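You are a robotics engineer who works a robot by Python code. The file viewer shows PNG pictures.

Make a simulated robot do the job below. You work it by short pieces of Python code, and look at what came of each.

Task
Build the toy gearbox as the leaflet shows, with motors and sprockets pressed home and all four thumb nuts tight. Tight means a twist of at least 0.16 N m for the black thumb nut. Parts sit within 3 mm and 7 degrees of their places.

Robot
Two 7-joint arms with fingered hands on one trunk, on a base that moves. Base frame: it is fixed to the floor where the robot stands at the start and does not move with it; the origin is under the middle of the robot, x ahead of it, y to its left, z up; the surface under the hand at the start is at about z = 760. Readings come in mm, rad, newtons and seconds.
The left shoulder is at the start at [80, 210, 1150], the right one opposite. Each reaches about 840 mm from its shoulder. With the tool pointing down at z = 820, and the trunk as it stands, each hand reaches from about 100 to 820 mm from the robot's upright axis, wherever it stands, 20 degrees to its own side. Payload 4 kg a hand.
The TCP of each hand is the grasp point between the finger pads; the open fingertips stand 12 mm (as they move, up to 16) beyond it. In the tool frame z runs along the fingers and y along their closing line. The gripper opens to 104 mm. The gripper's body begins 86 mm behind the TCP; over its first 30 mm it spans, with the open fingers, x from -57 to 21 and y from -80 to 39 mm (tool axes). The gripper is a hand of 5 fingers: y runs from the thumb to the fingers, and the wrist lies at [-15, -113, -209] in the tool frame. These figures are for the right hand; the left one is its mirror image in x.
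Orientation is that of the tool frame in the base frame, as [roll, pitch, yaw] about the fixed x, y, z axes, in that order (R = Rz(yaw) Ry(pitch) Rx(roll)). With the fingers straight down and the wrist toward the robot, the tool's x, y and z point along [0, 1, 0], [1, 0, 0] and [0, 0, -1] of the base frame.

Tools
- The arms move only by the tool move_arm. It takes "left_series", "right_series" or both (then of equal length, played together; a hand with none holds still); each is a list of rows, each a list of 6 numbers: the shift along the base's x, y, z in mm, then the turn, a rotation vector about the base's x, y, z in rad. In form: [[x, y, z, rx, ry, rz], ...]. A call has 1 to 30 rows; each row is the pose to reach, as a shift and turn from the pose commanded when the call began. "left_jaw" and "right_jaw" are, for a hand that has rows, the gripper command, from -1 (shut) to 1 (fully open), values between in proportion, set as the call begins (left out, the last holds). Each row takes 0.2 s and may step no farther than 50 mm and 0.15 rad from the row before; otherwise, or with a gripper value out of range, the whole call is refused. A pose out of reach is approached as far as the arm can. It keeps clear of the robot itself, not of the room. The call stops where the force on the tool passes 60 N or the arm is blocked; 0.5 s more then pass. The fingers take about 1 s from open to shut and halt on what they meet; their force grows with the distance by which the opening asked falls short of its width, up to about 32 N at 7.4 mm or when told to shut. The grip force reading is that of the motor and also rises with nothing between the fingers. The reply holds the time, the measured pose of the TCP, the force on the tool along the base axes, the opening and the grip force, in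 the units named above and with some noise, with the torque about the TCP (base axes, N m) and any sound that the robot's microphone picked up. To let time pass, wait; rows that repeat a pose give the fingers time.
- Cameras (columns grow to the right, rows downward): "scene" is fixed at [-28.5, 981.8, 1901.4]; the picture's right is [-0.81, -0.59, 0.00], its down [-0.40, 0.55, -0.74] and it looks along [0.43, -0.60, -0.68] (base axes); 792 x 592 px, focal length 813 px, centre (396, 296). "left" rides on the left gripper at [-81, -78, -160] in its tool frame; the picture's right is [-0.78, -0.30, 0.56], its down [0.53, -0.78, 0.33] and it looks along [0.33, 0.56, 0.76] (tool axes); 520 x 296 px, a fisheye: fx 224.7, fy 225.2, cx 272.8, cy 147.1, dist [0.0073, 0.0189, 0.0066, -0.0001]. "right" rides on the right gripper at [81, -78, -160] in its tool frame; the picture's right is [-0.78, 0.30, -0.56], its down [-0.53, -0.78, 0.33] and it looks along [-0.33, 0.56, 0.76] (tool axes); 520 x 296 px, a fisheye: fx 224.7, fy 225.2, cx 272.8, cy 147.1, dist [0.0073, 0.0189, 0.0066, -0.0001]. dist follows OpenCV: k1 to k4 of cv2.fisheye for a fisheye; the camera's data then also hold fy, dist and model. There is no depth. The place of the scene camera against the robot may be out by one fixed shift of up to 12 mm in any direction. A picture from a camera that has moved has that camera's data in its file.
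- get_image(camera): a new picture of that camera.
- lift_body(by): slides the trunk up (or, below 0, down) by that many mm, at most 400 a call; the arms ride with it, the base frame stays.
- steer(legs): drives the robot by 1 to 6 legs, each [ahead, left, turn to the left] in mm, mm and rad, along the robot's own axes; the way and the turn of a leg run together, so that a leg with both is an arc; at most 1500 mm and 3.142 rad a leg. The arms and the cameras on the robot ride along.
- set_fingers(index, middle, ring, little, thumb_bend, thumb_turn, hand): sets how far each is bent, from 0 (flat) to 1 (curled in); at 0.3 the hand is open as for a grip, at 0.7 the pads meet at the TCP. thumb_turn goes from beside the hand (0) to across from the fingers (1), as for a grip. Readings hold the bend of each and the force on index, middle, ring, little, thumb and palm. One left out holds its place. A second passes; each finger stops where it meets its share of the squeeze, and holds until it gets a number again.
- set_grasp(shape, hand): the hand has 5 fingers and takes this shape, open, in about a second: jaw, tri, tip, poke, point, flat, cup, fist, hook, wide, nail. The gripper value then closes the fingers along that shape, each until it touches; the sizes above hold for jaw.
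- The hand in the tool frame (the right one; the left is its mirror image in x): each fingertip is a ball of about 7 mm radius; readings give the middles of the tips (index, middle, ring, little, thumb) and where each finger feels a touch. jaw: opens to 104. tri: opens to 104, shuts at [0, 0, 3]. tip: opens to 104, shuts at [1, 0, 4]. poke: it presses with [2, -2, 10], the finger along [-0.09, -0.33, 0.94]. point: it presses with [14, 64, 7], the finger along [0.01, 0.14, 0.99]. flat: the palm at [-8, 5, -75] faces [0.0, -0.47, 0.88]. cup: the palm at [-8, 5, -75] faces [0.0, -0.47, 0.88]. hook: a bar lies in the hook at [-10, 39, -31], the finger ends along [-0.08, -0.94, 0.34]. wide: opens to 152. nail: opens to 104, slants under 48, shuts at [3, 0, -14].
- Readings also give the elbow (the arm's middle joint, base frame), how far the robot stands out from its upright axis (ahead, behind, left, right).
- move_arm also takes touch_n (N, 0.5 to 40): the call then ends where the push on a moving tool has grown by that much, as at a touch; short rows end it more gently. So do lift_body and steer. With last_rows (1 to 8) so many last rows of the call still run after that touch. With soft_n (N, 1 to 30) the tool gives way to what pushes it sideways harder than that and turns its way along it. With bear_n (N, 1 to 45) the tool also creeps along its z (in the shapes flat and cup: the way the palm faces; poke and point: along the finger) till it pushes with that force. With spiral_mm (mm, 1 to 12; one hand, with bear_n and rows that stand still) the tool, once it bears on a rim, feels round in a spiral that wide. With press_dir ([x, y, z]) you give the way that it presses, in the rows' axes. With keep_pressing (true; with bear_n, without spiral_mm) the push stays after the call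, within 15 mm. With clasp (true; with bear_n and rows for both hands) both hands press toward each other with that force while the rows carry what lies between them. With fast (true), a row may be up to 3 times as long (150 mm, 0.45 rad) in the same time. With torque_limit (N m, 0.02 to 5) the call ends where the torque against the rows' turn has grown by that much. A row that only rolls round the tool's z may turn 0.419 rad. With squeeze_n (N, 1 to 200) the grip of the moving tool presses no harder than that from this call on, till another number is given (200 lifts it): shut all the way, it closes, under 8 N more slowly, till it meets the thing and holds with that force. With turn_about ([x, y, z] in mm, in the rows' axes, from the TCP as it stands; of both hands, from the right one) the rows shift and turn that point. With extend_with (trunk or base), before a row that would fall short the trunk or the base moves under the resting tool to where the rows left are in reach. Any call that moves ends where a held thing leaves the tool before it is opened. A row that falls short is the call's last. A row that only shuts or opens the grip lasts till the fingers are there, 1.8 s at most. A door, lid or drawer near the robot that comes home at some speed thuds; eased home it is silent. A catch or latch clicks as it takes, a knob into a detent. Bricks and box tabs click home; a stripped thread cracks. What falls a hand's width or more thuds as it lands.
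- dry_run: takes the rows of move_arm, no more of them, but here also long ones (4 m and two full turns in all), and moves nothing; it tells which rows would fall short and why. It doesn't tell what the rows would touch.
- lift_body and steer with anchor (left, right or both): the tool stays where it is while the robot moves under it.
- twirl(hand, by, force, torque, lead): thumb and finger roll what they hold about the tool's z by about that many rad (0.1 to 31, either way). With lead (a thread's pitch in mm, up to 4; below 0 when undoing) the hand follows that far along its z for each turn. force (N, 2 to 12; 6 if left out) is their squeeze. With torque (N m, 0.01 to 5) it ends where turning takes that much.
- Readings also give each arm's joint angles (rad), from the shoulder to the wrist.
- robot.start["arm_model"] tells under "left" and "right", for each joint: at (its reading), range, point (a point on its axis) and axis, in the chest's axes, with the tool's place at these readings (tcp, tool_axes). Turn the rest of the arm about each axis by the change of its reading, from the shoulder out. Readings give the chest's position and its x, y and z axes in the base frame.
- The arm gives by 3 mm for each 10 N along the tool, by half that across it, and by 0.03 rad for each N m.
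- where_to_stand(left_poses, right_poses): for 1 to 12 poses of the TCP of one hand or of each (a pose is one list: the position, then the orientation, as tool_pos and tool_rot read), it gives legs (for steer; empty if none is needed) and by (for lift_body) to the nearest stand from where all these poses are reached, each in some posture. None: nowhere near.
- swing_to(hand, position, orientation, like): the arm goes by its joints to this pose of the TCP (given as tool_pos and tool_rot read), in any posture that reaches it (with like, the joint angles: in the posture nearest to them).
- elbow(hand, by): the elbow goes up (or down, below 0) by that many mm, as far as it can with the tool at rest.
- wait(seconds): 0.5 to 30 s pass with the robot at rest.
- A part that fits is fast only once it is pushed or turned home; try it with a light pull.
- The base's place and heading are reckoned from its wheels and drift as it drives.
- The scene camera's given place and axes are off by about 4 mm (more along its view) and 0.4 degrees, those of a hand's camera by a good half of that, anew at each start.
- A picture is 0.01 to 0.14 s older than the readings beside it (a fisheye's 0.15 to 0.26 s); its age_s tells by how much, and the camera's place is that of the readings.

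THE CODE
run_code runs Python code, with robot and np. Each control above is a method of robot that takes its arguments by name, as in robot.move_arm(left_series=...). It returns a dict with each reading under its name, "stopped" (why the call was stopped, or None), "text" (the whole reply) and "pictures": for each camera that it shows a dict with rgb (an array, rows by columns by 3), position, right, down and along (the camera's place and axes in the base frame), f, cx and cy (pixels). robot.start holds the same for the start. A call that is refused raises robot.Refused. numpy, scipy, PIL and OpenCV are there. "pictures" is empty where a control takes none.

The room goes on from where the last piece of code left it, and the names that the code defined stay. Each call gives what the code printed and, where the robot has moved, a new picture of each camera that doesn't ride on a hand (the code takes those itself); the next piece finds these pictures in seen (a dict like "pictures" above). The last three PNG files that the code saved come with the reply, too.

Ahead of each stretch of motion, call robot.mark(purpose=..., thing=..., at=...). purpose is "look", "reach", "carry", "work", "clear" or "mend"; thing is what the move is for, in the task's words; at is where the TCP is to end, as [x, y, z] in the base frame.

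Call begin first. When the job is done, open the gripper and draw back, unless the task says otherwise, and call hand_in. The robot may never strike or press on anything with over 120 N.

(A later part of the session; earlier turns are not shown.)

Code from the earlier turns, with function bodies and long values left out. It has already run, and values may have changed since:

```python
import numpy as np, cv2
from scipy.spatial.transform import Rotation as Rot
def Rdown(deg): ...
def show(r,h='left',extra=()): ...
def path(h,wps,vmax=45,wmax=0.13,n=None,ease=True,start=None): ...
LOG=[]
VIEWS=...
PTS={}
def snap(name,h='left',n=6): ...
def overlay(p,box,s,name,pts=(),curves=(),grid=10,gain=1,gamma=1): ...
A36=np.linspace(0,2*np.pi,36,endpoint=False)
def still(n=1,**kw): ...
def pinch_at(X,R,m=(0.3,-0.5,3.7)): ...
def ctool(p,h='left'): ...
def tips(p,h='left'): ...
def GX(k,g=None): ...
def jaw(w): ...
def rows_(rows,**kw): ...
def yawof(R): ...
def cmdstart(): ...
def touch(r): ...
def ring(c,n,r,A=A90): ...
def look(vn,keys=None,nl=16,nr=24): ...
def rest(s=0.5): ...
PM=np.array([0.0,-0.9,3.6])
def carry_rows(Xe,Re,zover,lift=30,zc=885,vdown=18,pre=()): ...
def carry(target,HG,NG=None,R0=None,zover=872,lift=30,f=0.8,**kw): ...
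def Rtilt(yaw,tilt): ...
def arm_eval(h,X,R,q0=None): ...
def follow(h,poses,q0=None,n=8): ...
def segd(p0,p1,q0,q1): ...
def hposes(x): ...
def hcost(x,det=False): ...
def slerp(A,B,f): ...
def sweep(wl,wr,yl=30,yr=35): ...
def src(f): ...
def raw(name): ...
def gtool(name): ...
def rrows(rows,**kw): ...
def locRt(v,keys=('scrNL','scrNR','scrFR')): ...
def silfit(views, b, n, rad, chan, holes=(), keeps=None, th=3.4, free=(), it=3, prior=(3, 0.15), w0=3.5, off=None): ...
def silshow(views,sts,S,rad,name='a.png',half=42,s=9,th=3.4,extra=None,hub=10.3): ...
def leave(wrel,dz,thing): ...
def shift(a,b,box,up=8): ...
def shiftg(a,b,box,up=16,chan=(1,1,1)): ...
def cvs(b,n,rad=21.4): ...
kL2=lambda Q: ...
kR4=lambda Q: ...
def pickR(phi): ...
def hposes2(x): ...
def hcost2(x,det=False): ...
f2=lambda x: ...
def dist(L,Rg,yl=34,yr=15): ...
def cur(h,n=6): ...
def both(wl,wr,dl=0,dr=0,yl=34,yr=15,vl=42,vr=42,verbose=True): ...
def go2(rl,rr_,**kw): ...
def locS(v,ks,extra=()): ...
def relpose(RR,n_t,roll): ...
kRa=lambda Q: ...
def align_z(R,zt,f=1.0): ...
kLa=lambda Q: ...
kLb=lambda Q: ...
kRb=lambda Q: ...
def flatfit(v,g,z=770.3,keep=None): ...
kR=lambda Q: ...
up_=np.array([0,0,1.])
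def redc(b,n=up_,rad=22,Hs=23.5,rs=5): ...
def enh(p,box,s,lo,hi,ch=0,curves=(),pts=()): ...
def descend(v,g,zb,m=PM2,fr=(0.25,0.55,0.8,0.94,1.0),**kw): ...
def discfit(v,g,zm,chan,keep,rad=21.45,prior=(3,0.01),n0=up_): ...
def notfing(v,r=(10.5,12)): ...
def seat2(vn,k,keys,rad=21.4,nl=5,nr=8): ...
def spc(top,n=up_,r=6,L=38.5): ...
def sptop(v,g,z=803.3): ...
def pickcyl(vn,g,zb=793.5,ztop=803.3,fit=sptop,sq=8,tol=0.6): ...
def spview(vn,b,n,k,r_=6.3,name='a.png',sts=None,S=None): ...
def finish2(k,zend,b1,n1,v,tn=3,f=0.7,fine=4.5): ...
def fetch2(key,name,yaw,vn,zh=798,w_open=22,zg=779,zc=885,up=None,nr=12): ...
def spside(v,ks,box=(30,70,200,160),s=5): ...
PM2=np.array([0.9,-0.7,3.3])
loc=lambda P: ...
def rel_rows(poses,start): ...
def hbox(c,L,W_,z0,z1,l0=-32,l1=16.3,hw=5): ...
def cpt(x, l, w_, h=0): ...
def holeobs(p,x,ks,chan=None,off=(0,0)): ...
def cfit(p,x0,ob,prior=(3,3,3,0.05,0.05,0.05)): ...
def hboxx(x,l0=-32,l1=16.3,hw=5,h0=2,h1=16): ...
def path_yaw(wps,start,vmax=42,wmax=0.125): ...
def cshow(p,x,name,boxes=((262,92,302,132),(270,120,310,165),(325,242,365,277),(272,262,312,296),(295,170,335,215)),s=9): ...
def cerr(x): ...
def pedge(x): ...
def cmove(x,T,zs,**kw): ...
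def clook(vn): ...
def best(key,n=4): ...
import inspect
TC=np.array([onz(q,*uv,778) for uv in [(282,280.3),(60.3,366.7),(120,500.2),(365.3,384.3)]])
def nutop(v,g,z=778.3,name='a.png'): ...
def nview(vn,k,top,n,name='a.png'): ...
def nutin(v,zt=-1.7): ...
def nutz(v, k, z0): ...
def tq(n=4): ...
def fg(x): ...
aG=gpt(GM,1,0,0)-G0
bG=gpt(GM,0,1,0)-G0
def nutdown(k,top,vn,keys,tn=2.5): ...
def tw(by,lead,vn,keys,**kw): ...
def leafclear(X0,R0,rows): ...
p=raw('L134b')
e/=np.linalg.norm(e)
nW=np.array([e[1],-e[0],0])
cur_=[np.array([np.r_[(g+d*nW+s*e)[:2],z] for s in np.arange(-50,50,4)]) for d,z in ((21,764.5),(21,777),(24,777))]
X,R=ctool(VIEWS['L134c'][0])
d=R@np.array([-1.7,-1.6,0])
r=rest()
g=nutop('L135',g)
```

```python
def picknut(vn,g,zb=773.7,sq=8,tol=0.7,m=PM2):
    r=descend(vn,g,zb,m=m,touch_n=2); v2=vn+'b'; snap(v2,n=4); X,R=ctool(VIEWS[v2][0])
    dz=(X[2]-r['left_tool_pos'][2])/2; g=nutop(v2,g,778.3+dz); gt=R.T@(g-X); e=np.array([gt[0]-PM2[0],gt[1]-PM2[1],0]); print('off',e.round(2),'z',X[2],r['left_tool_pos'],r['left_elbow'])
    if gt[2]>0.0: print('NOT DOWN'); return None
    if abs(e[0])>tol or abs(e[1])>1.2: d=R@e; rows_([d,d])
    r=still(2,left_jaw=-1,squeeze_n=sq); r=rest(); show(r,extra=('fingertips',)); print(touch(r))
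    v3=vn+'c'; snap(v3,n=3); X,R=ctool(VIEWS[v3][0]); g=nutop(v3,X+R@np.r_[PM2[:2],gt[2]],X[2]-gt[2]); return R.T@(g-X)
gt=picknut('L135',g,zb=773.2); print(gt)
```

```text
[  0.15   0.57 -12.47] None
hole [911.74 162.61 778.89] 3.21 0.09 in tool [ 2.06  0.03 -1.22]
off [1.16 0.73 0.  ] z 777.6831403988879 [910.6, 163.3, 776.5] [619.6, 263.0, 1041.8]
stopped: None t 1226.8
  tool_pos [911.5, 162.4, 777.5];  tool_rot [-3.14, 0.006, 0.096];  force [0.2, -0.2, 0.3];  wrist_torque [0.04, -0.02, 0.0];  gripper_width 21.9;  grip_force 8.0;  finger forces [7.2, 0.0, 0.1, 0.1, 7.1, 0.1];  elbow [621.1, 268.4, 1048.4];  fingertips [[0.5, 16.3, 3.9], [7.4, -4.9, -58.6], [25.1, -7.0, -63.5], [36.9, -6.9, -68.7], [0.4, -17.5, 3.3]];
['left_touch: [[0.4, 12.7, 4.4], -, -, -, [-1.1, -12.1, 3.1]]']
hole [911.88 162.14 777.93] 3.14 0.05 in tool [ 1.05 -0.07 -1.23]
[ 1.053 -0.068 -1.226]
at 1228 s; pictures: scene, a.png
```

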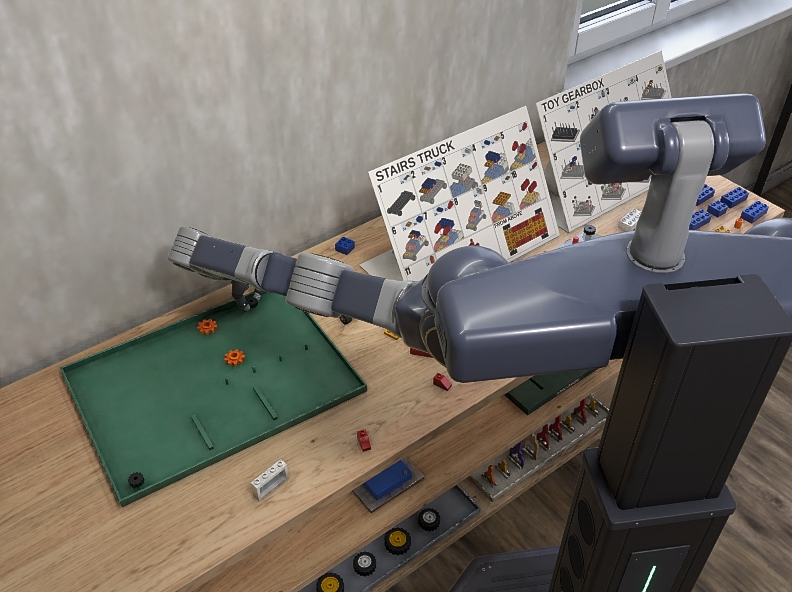

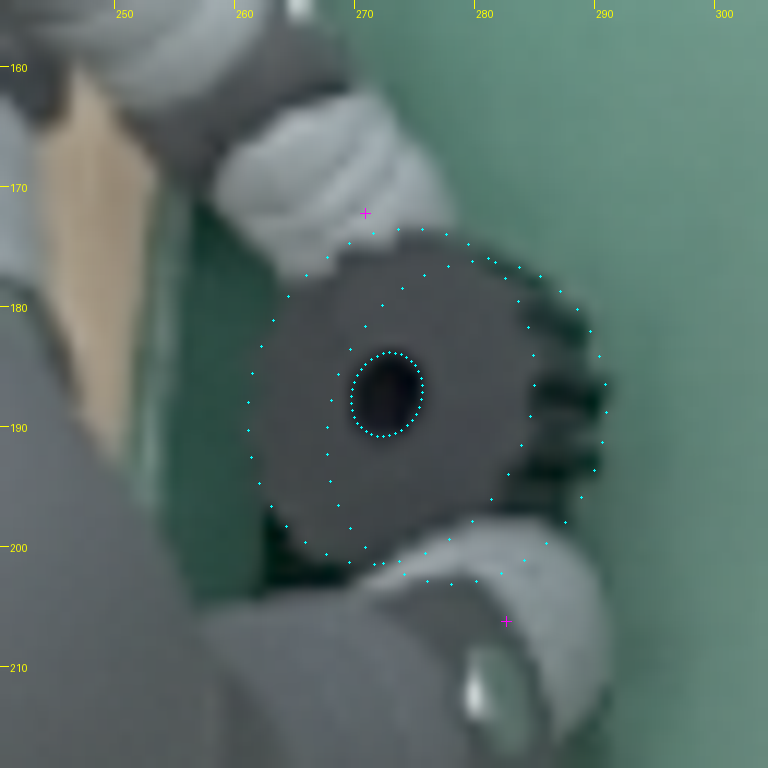

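```python
src=inspect.getsource(carry_rows).replace("vdown=18,pre=()","vdown=18,pre=(),ym=-22").replace("Rm=Rdown(-22)","Rm=Rdown(ym)"); exec(src)
k='postNR'; HG=gt+[0,0,13.8]
robot.mark(purpose='carry',thing='thumb nut',at=[round(float(GX(k)[0])),round(float(GX(k)[1])),848])
r=carry(GX(k)+[0,0,5],HG,R0=Rdown(-45),zover=874,lift=30,pre=(3,10),ym=-58); print(touch(r))
KS=['scrFL','scrNL','scrFR','scrNR']
T,R=look('136',keys=KS,nl=5,nr=10); print(T,yawof(R),R[:,2])
gt=nutin('L136',gt[2]); top=T+R@gt; nview('136',k,top,-R[:,2]); print(top-GX(k))
```

```text
stopped: None t 1238.7
  tool_pos [381.0, -364.3, 856.9];  tool_rot [3.14, -0.006, 0.785];  force [0.0, -0.1, 0.4];  wrist_torque [-0.01, 0.03, 0.02];  gripper_width 21.6;  grip_force 7.9;  finger forces [6.9, 0.0, 0.1, 0.0, 6.9, 0.1];  elbow [273.4, 25.1, 1028.2];  fingertips [[0.5, 16.3, 3.9], [8.0, -2.1, -58.7], [26.0, -4.1, -64.8], [37.1, -6.3, -71.9], [0.4, -17.5, 3.3]];
['left_touch: [[0.6, 12.7, 3.8], -, -, -, [-1.3, -12.2, 2.5]]']
L136 delta [0.11 0.93 0.2 ] [-1.   0.2  0.1] {'scrFR': [0.0, 0.1], 'scrNR': [-0.0, -0.0]}
[ 380.032 -363.992  855.894] -44.96682184284554 [ 0.003  0.004 -1.   ]
hole [ 380.9  -364.23  857.7 ] 3.08 0.13 in tool [ 0.99 -0.03 -1.23]
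[-0.217  1.509 16.996]
at 1244 s; pictures: scene, a.png
```

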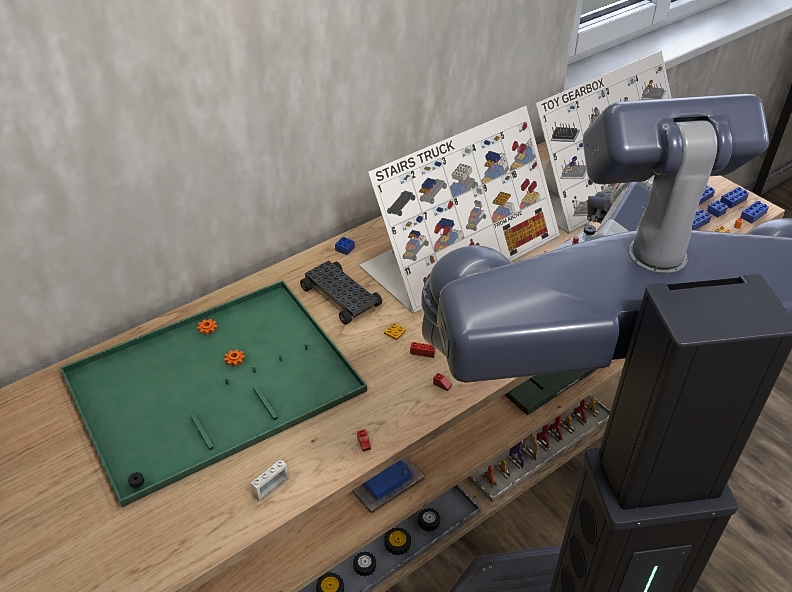

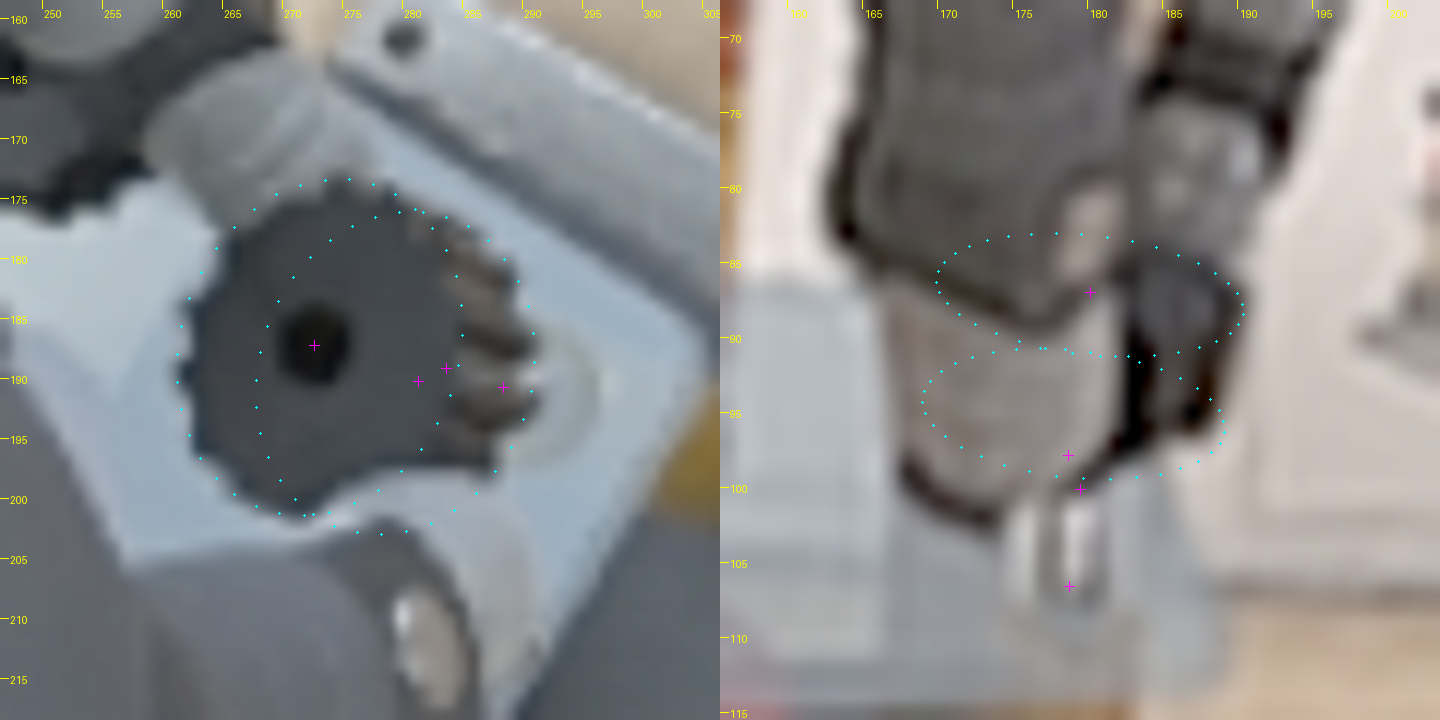

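```python
T,R,z=nutdown(k,top+R@np.array([0.3,0,0]),'137',KS)
```

```text
None [-0.2, -1.3, 0.3]
stopped: None t 1248.4
  tool_pos [380.3, -365.3, 847.9];  tool_rot [3.14, -0.006, 0.785];  force [1.7, -1.7, 0.7];  wrist_torque [-0.03, 0.0, -0.03];  gripper_width 21.5;  grip_force 7.9;  finger forces [8.2, 0.1, 0.0, 0.1, 6.4, 0.1];  elbow [277.5, 23.2, 1025.1];  mean force [0.12, -1.41, 0.77];
['left_touch: [[0.3, 13.4, 4.0], -, -, -, [0.5, -10.8, 2.3]]']
L137 delta [0.27 0.93 0.65] [-0.9  0.6  0.2] {'scrFR': [0.2, 0.1], 'scrNR': [-0.1, -0.0]}
nut top 849.5 miss px 0.09 r 3.13 0.08
[ 380.576 -365.391  846.972] nut in tool [ 0.686 -0.18  -2.524]
at 1252 s; pictures: scene, a.png
```

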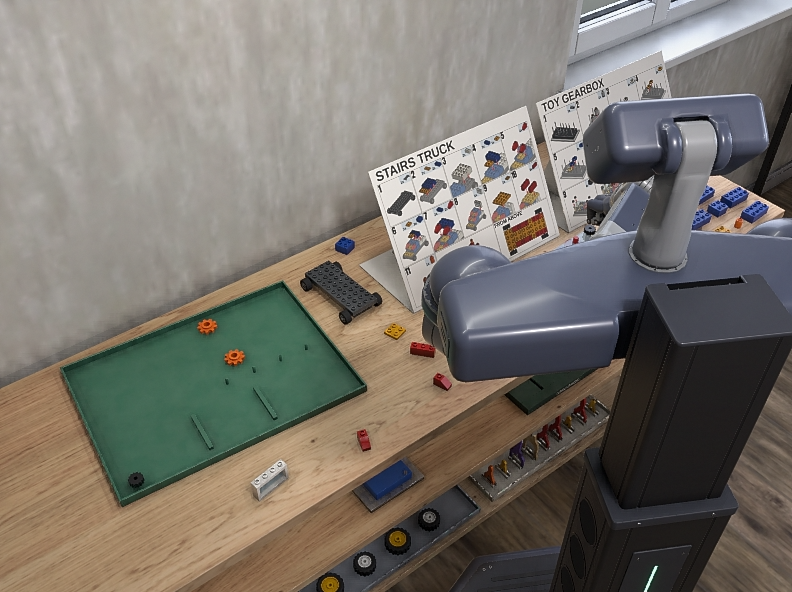

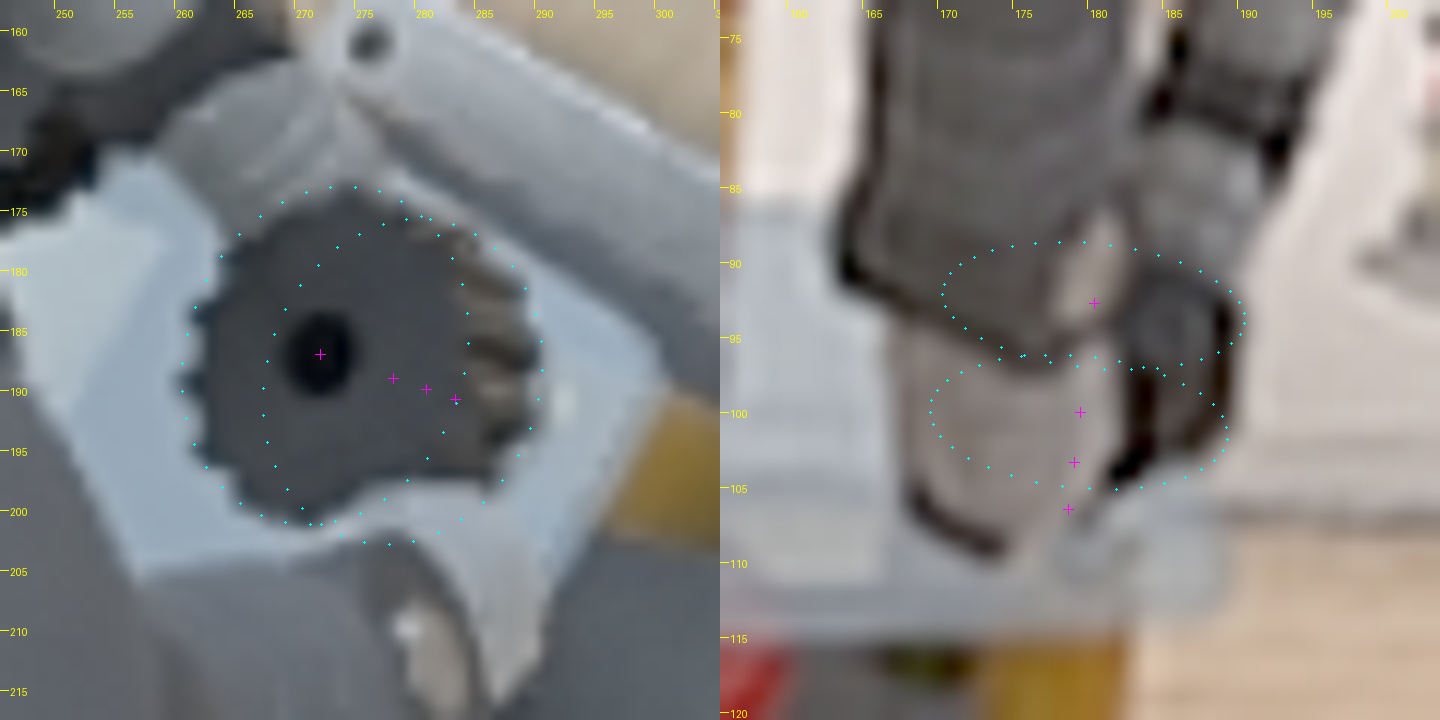

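```python
robot.mark(purpose='work',thing='thumb nut',at=[381,-365,845])
T,R,z=tw(17.8,0.6,'138',KS,force=6,torque=0.05)
```

```text
stopped: the twist at the wrist rose to the torque asked for t 1303.7
  tool_pos [380.4, -366.9, 846.4];  tool_rot [3.14, -0.006, 0.785];  force [-0.5, 0.9, -0.1];  wrist_torque [0.02, 0.02, -0.01];  gripper_width 30.4;  grip_force 0.2;  finger forces [0.0, 0.0, 0.1, 0.0, 0.0, 0.1];  elbow [274.6, 20.8, 1023.1];  fingertips [[-3.4, 20.8, 3.8], [8.3, -2.4, -50.8], [24.7, -4.7, -59.4], [36.0, -7.9, -64.9], [3.7, -20.3, 3.4]];
  >> fingers rolled: 17.506
  >> strokes: 26
  >> stopped: the twist at the wrist rose to the torque asked for
[]
L138 delta [-0.22  0.09  0.47] [-0.3 -0.2 -0.2] {'scrFR': [0.0, 0.1], 'scrNR': [-0.0, -0.1]}
nut top 845.75 miss px 0.07 r 2.92 0.09
[ 380.093 -365.49   845.604] -44.913610226081694 nut in tool [ 1.084  0.091 -0.141]
at 1309 s; pictures: scene, a.png
```

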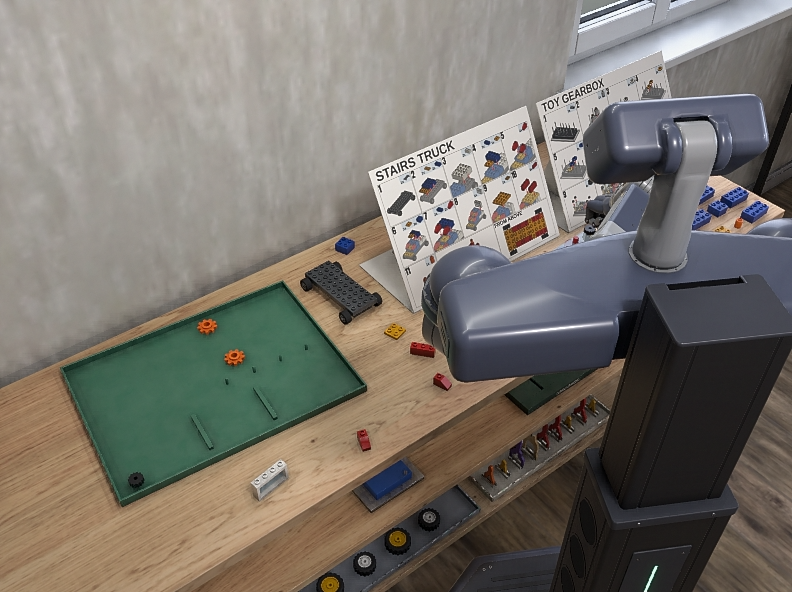

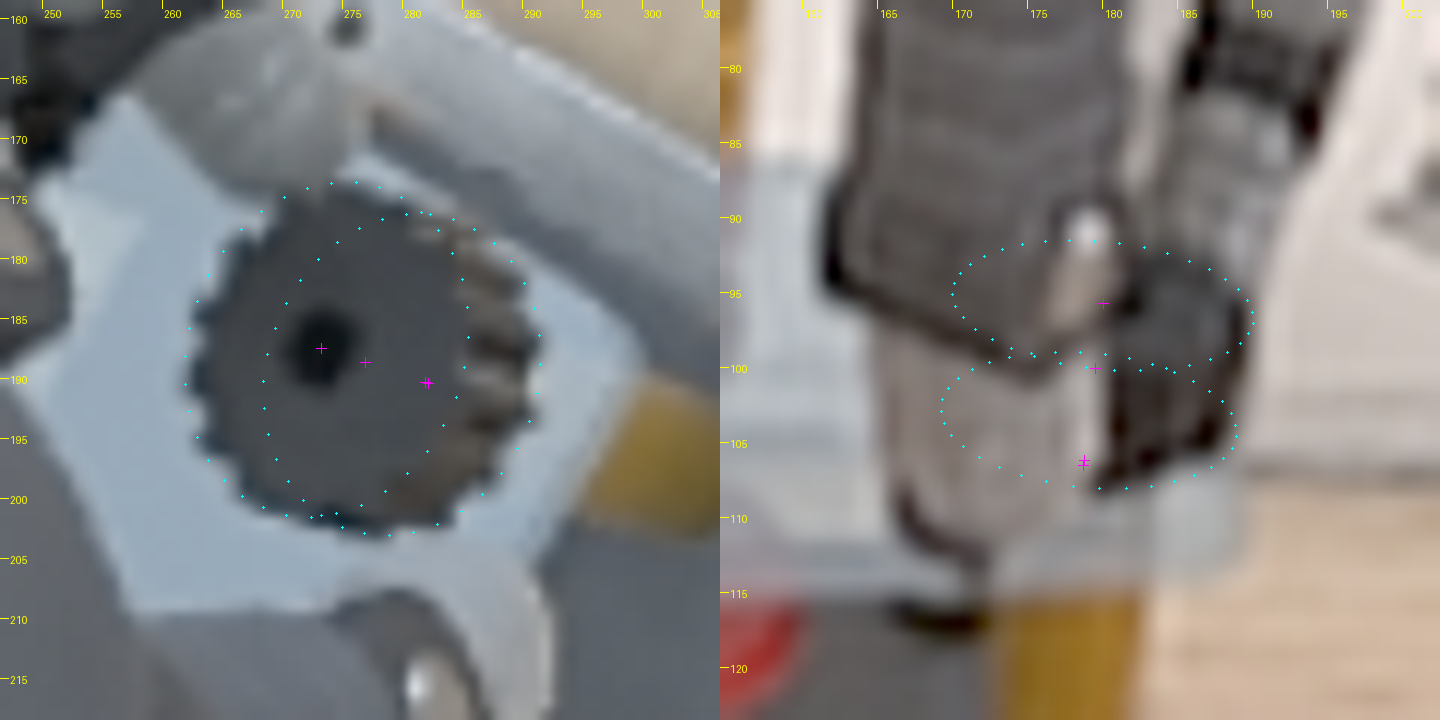

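```python
robot.mark(purpose='reach',thing='thumb nut',at=[768,590,777])
X0,R0=cmdstart(); Re=Rdown(40); Xe=pinch_at([*PTS['nutD'][:2],794],Re,m=PM)
M=np.array([610,40,888.]); d=(Xe-M)[:2]; d/=np.linalg.norm(d)
w=[(X0+[0,0,24],R0),(np.r_[(X0+70*bG+25*aG)[:2],886],Rdown(-42)),(M,Rdown(-22)),(np.array([725,300,885.]),Rdown(8)),(np.r_[Xe[:2]-[5,85],860],Rdown(34)),(np.r_[Xe[:2]-[0,10],Xe[2]+28],Re),(Xe,Re)]
rows=path('left',w,start=(X0,R0),vmax=46); rows=np.vstack([[[0,0,5,0,0,0]],rows]) if rows[0,2]>12 else rows
print(len(rows),leafclear(X0,R0,rows)); t=robot.dry_run(left_series=rows.tolist())['text']; print(t[:300])
wr=[np.linalg.norm(X0+w_[:3]+Rot.from_rotvec(w_[3:]).as_matrix()@R0@np.array([15,-113,-209])-[335,293,1148]) for w_ in rows]; print(np.round(wr))
if t.startswith('every row') and min(wr)>250:
    rows_(rows,left_jaw=jaw(30)); r=rest(); show(r,extra=('fingertips','joint angles'))
    snap('L139',n=6); g=nutop('L139',PTS['nutD'])
    cur_=[np.array([np.r_[(g-d*nW+s*e)[:2],z] for s in np.arange(-50,30,4)]) for d,z in ((22,764.5),(22,777))]+[np.array([np.r_[(g+d*e+s*nW)[:2],z] for s in np.arange(-20,50,4)]) for d,z in ((31,764.5),(31,777))]
    overlay(raw('L139'),(230,120,350,250),7,'b.png',curves=cur_,gamma=0.7)
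```

```text
27 [136. 146. 141. 132. 123. 113. 105.  96.  88.  80.  73.  73. 218. 999. 999. 999. 999. 999. 999. 999. 999. 999. 999. 999. 999. 999. 999.]
every row is in reach
left fingertips at the last pose, as now bent (base frame): [[788.0, 603.0, 794.0], [761.0, 594.0, 845.0], [749.0, 605.0, 853.0], [740.0, 613.0, 860.0], [753.0, 576.0, 795.0]]
[576. 573. 538. 503. 468. 434. 402. 372. 343. 317. 295. 276. 262. 254. 252. 255. 262. 272. 284. 299. 317. 338. 362. 386. 413. 430. 436.]
stopped: None t 1320.0
  tool_pos [771.5, 589.2, 797.3];  tool_rot [-3.141, -0.006, 2.268];  force [0.5, -0.1, 0.3];  wrist_torque [-0.01, 0.01, 0.02];  gripper_width 30.1;  grip_force 0.1;  finger forces [0.0, 0.1, 0.0, 0.0, 0.0, 0.0];  elbow [559.2, 257.4, 946.9];  fingertips [[-0.4, 23.2, 4.5], [9.3, -4.2, -47.9], [25.2, -7.0, -55.7], [37.4, -8.8, -61.8], [1.1, -22.6, 3.6]];  joint angles [0.721, 0.876, 1.208, 1.401, -0.539, -1.145, -0.468];
hole [767.26 588.67 778.3 ] 3.07 0.07 in tool [ 1.46 -3.26 17.55]
at 1322 s; pictures: scene, a.png, b.png
```

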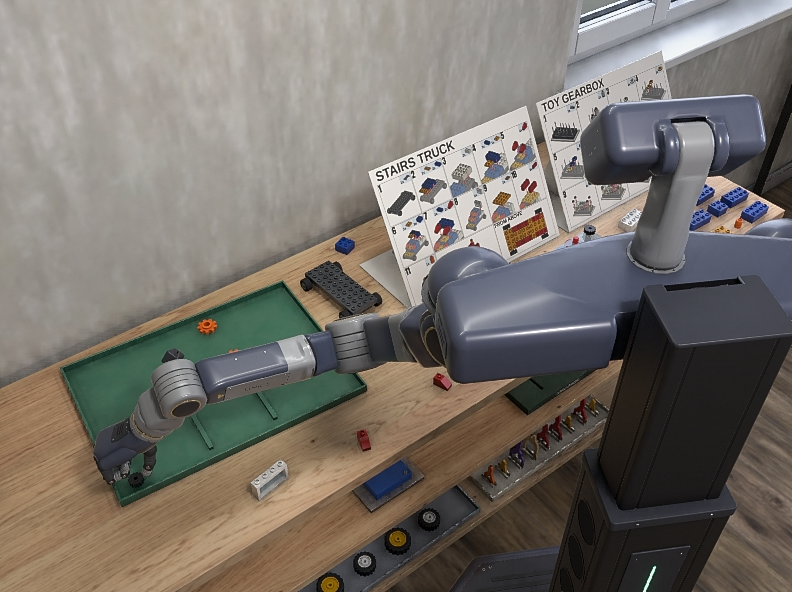

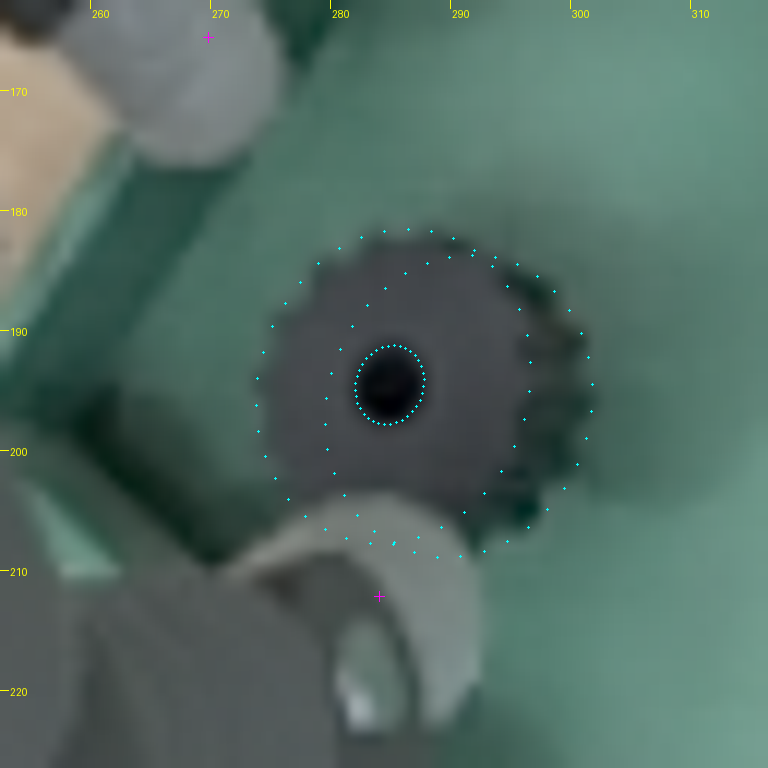

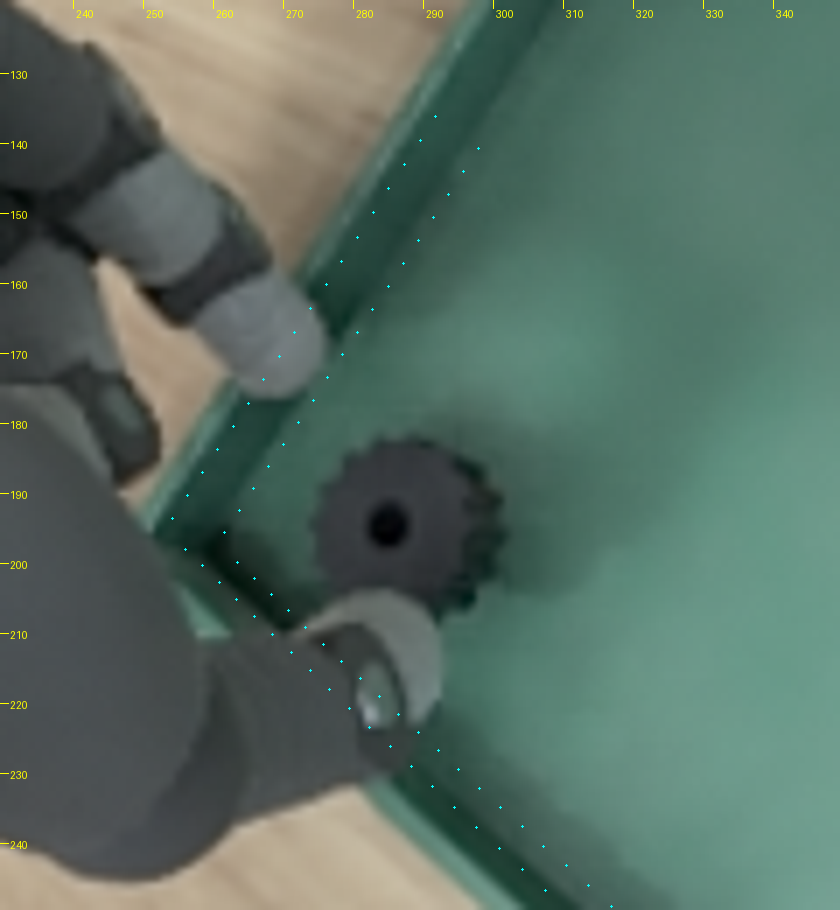

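```python
gt=picknut('L139',g,zb=773.2); print(gt)
```

```text
[ -2.37  -1.17 -19.35] None
hole [768.25 589.   778.43] 3.17 0.12 in tool [ 0.26 -0.54  0.04]
off [-0.64  0.16  0.  ] z 778.4686252499899 [769.0, 589.0, 778.2] [551.6, 257.0, 937.5]
NOT DOWN
None
at 1328 s; pictures: scene, a.png
```

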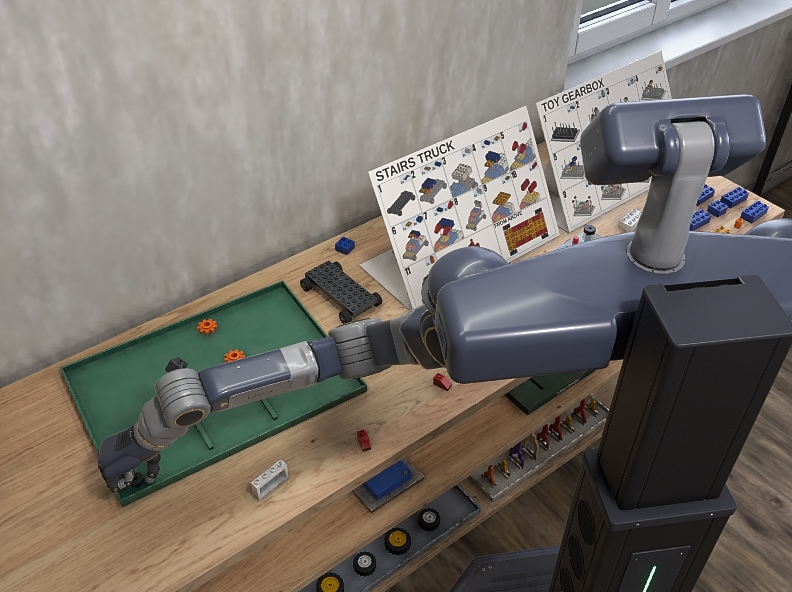

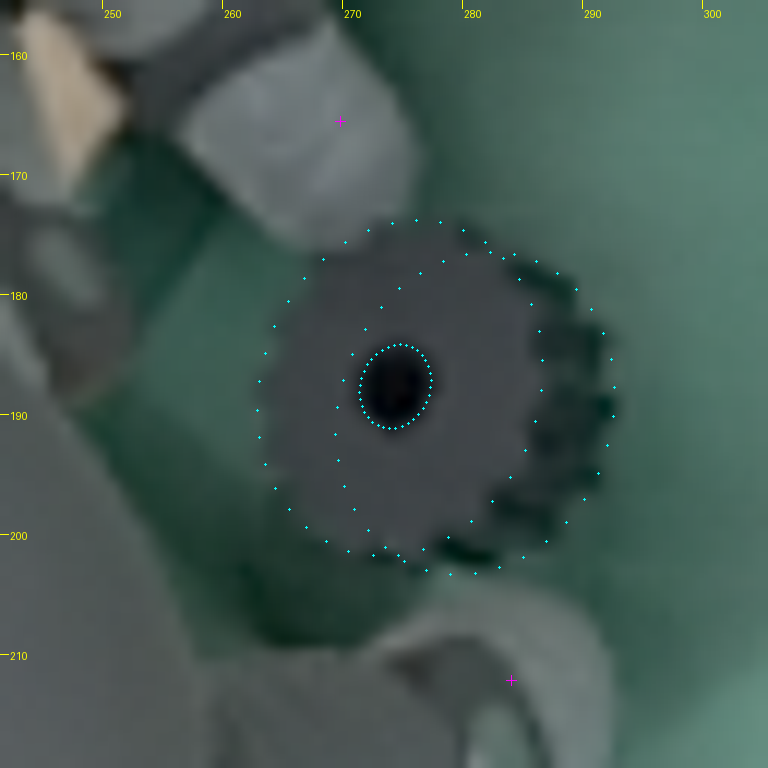

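```python
X,R=ctool(VIEWS['L139b'][0]); d=R@np.array([-0.6,0.2,1.3]); rows_([d,d])
r=still(2,left_jaw=-1,squeeze_n=8); r=rest(); show(r,extra=('fingertips',)); print(touch(r))
snap('L139c',n=3); X,R=ctool(L139c); g=nutop('L139c',X+R@np.r_[PM2[:2],-1.3],X[2]+1.3); gt=R.T@(g-X); print(gt)
```

```text
stopped: None t 1332.9
  tool_pos [768.9, 588.8, 776.9];  tool_rot [-3.141, -0.006, 2.268];  force [-1.1, 0.0, 1.0];  wrist_torque [0.01, -0.01, -0.01];  gripper_width 20.9;  grip_force 7.6;  finger forces [7.1, 0.1, 0.0, 0.0, 7.2, 0.0];  elbow [553.0, 256.0, 936.7];  fingertips [[-1.8, 16.2, 4.1], [9.3, -2.0, -58.8], [24.8, -5.4, -66.3], [37.0, -4.9, -70.9], [0.3, -17.9, 2.4]];
['left_touch: [[-2.0, 11.7, 3.8], -, -, -, [-0.4, -11.6, 3.3]]']
hole [768.93 586.09 778.92] 3.13 0.06 in tool [-1.34 -1.2  -1.31]
[-1.337 -1.204 -1.305]
at 1334 s; pictures: scene, a.png
```

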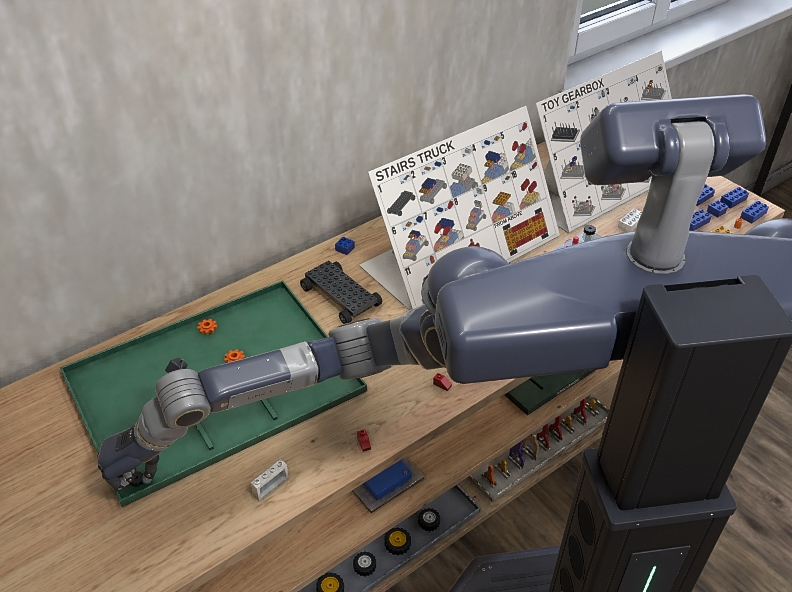

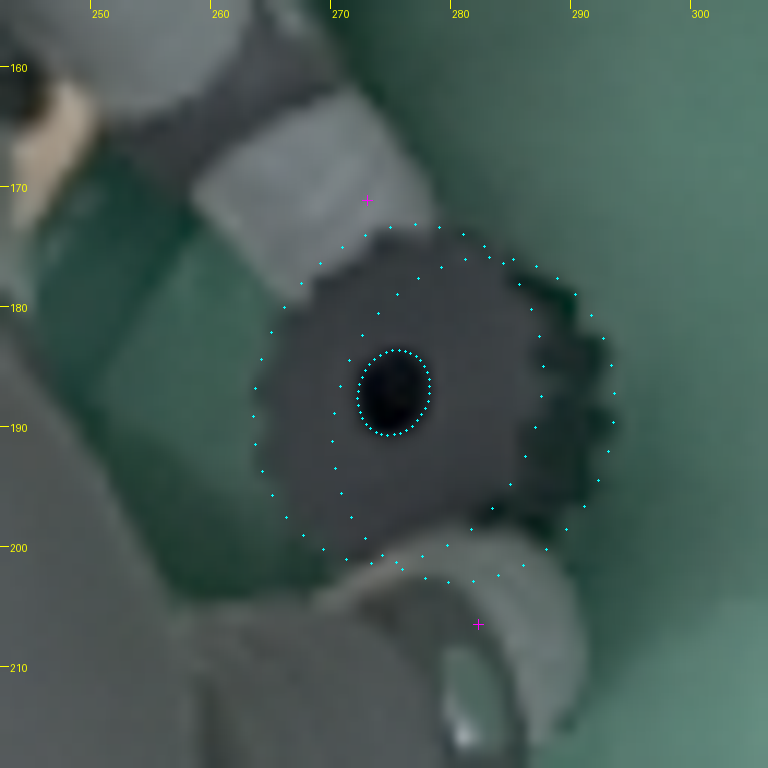

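```python
k='postFL'; HG=gt+[0,0,13.8]
robot.mark(purpose='carry',thing='thumb nut',at=[round(float(GX(k)[0])),round(float(GX(k)[1])),848])
X0,R0=cur('left'); Re=Rdown(-20); Xe=GX(k)+[0,0,5]-Re@HG; Xo=np.r_[Xe[:2],874]
w=[(X0+[0,0,30],R0),(np.r_[X0[:2]-[8,95],872],Rdown(32)),(np.array([725,300,886.]),Rdown(8)),(np.array([610,40,888.]),Rdown(-18)),(np.r_[(Xo+45*bG+20*aG)[:2],882],Re),(Xo,Re)]
rows=path('left',w,start=(X0,R0),vmax=46); dz=874-Xe[2]
rows=np.vstack([[[0,0,3,0,0,0],[0,0,10,0,0,0]],rows,rows[-1]-np.outer([0.6,1],[0,0,dz,0,0,0])])
print(len(rows),leafclear(X0,R0,rows)); t=robot.dry_run(left_series=rows.tolist())['text']; print(t[:60])
if t.startswith('every row'):
    rows_(rows); r=rest(); show(r,extra=('fingertips',)); print(touch(r))
    T,R=look('140',keys=KS,nl=5,nr=10); print(T,yawof(R),R[:,2])
    gt=nutin('L140',gt[2]); top=T+R@gt; nview('140',k,top,-R[:,2]); print(top-GX(k))
```

```text
26 [999. 999. 999. 999. 999. 999. 999. 999. 999. 999. 999. 999. 999. 999. 999. 215.  99.  71.  77.  83.  90.  99. 105. 109. 104. 100.]
every row is in reach
left fingertips at the last pose, as n
stopped: None t 1343.3
  tool_pos [470.2, -213.6, 859.2];  tool_rot [3.141, 0.006, 1.224];  force [-1.2, 0.0, 1.6];  wrist_torque [0.03, 0.0, -0.02];  gripper_width 19.3;  grip_force 7.3;  finger forces [6.8, 0.0, 0.1, 0.1, 7.0, 0.1];  elbow [243.8, 85.6, 944.9];  fingertips [[-1.8, 16.2, 4.1], [9.3, -2.0, -58.8], [25.5, -4.1, -65.8], [37.0, -4.9, -70.9], [-1.3, -16.5, 3.8]];
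['left_touch: [[-2.3, 11.2, 3.2], -, -, -, [-0.3, -11.5, 2.9]]']
L140 delta [0.9  0.51 0.47] [-0.   0.5  0.4] {'scrNL': [0.0, -0.0], 'scrNR': [-0.0, 0.1]}
[ 469.788 -213.18   857.773] -19.821449671015614 [-0.003 -0.004 -1.   ]
hole [ 468.4  -214.71  860.14] 3.1 0.09 in tool [-2.25 -1.22 -1.29]
[-0.586 -1.065 18.947]
at 1348 s; pictures: scene, a.png
```

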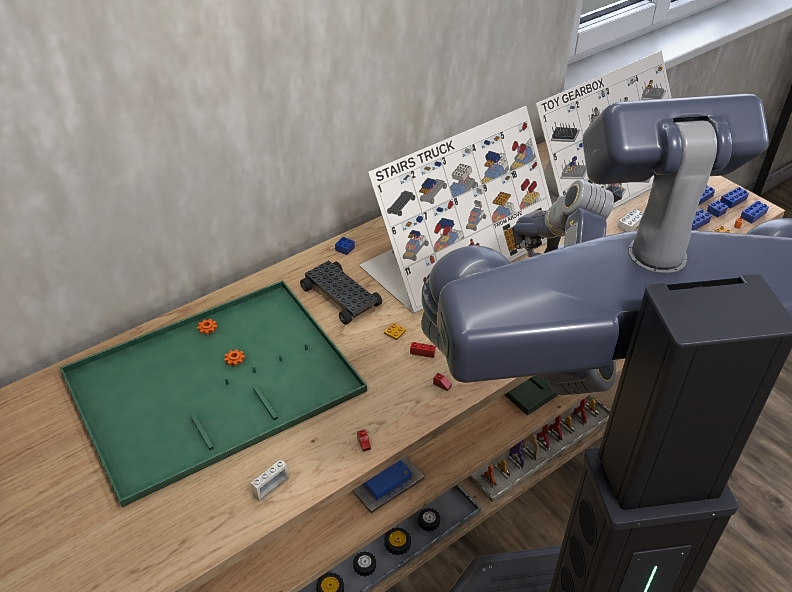

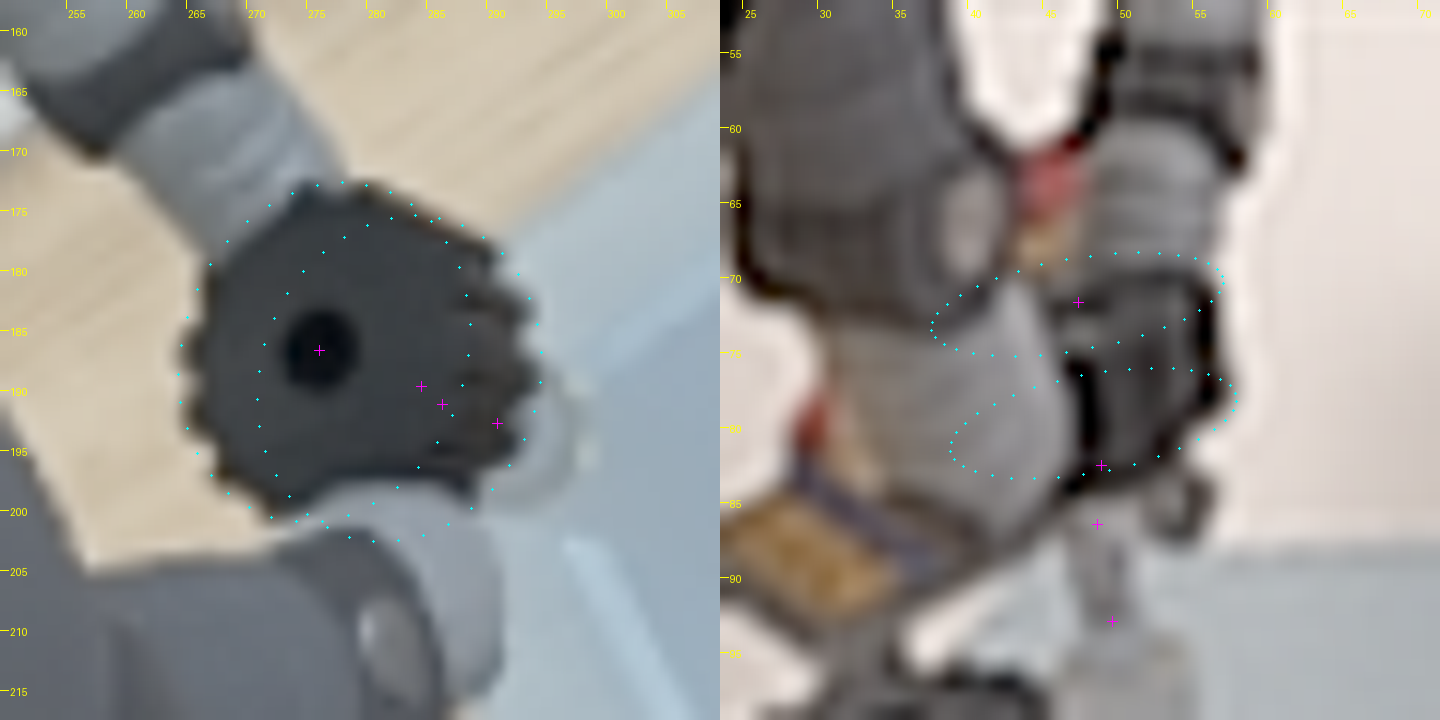

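```python
T,R,z=nutdown(k,top+R@np.array([0.3,0.3,0.6]),'141',KS)
```

```text
stopped in row 10 (left hand): the force on the tool changed by as much as was asked; the commanded pose now lies on the row's line, as far along as the tool got [0.6, -0.6, -0.1]
stopped: None t 1353.3
  tool_pos [470.6, -211.1, 849.7];  tool_rot [3.141, 0.006, 1.223];  force [0.0, -0.3, 0.0];  wrist_torque [-0.03, 0.02, 0.0];  gripper_width 19.3;  grip_force 8.7;  finger forces [7.0, 0.1, 0.0, 0.0, 6.8, 0.0];  elbow [239.6, 92.6, 944.1];  mean force [-0.03, -0.69, -0.05];
['left_touch: [[-2.3, 11.9, 4.3], -, -, -, [-0.9, -12.4, 2.9]]']
L141 delta [ 0.38 -0.09 -0.52] [ 0.1  0.6 -0.1] {'scrNR': [0.0, -0.0]}
nut top 849.4 miss px 0.18 r 3.1 0.1
[ 469.85  -212.029  848.664] nut in tool [-2.147 -0.691 -0.723]
at 1357 s; pictures: scene, a.png
```

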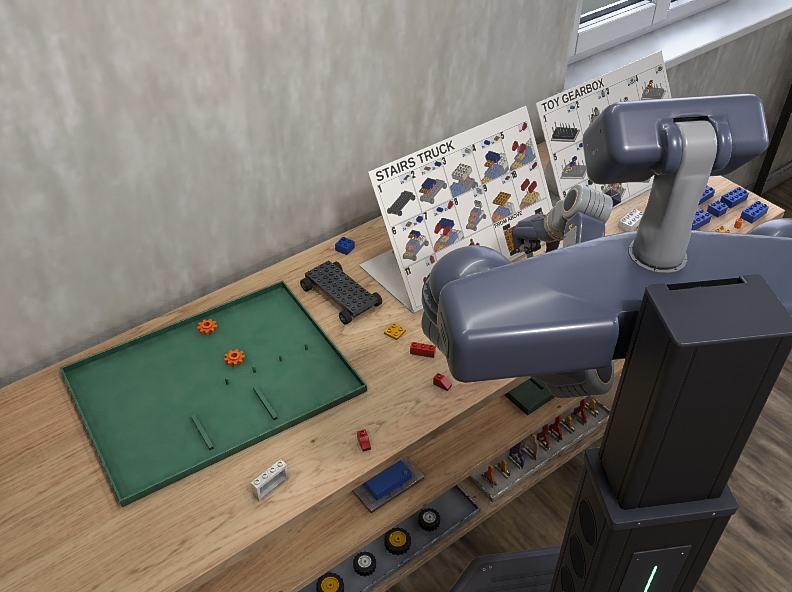

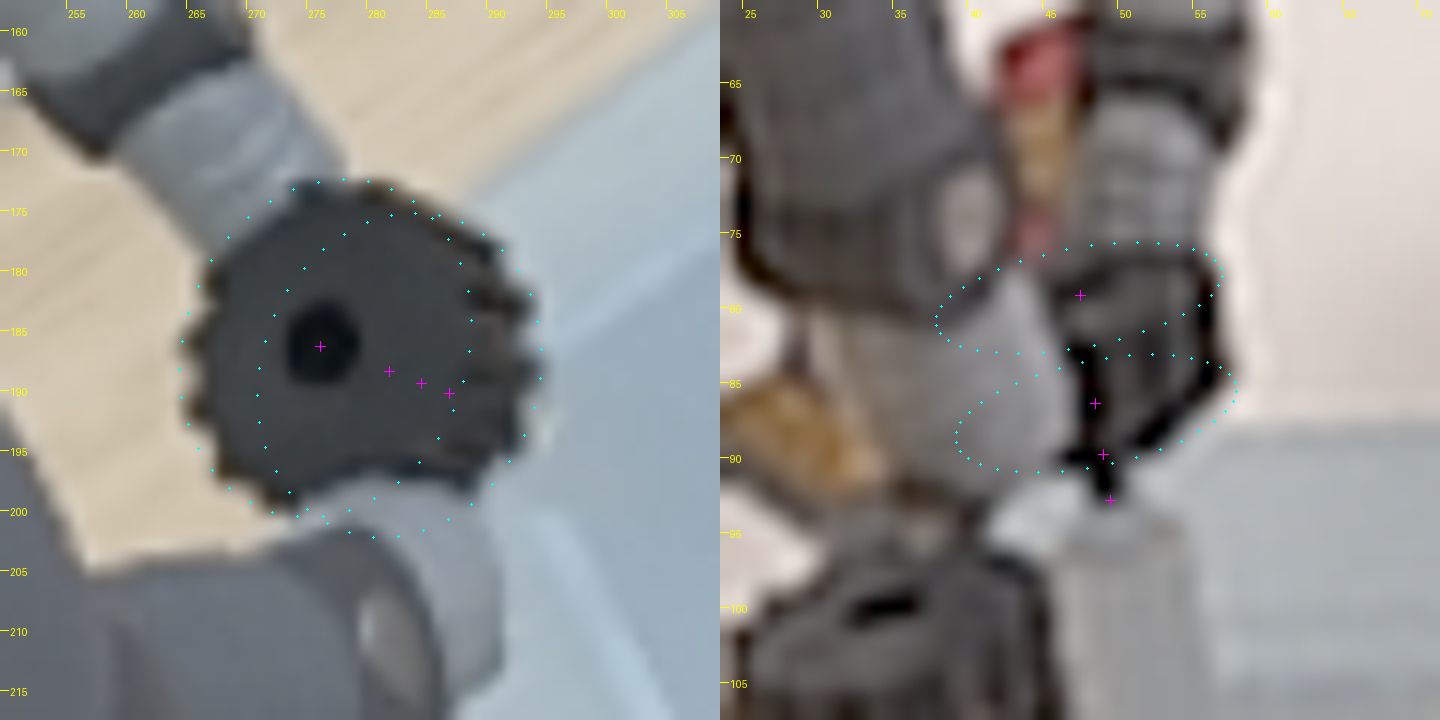

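```python
robot.mark(purpose='work',thing='thumb nut',at=[469,-214,845])
d=R@np.array([-2.7,-0.4,0.5]); r=rows_([[0,0,0],d,d],left_jaw=jaw(28))
T,R,z=tw(18.5,0.95,'142',KS,force=6,torque=0.05)
```

```text
stopped: the twist at the wrist rose to the torque asked for t 1410.7
  tool_pos [468.6, -214.0, 845.7];  tool_rot [3.141, 0.006, 1.224];  force [-0.3, 0.7, 1.1];  wrist_torque [0.01, -0.01, 0.0];  gripper_width 24.7;  grip_force 0.0;  finger forces [0.0, 0.0, 0.1, 0.0, 0.0, 0.0];  elbow [242.5, 92.0, 942.5];  fingertips [[-9.4, 18.6, 3.8], [8.2, -3.4, -50.2], [25.0, -5.7, -58.8], [35.6, -7.1, -64.2], [9.0, -19.5, 2.7]];
  >> fingers rolled: 17.89
  >> strokes: 25
  >> stopped: the twist at the wrist rose to the torque asked for
[]
L142 delta [ 0.36 -0.38 -0.41] [ 0.3  0.6 -0.2] {'scrNL': [-0.0, -0.0], 'scrNR': [0.0, -0.0]}
nut top 846.2 miss px 0.23 r 3.02 0.09
[ 467.942 -214.01   846.148] -19.814598519530506 nut in tool [ 0.368  0.431 -0.054]
at 1416 s; pictures: scene, a.png
```

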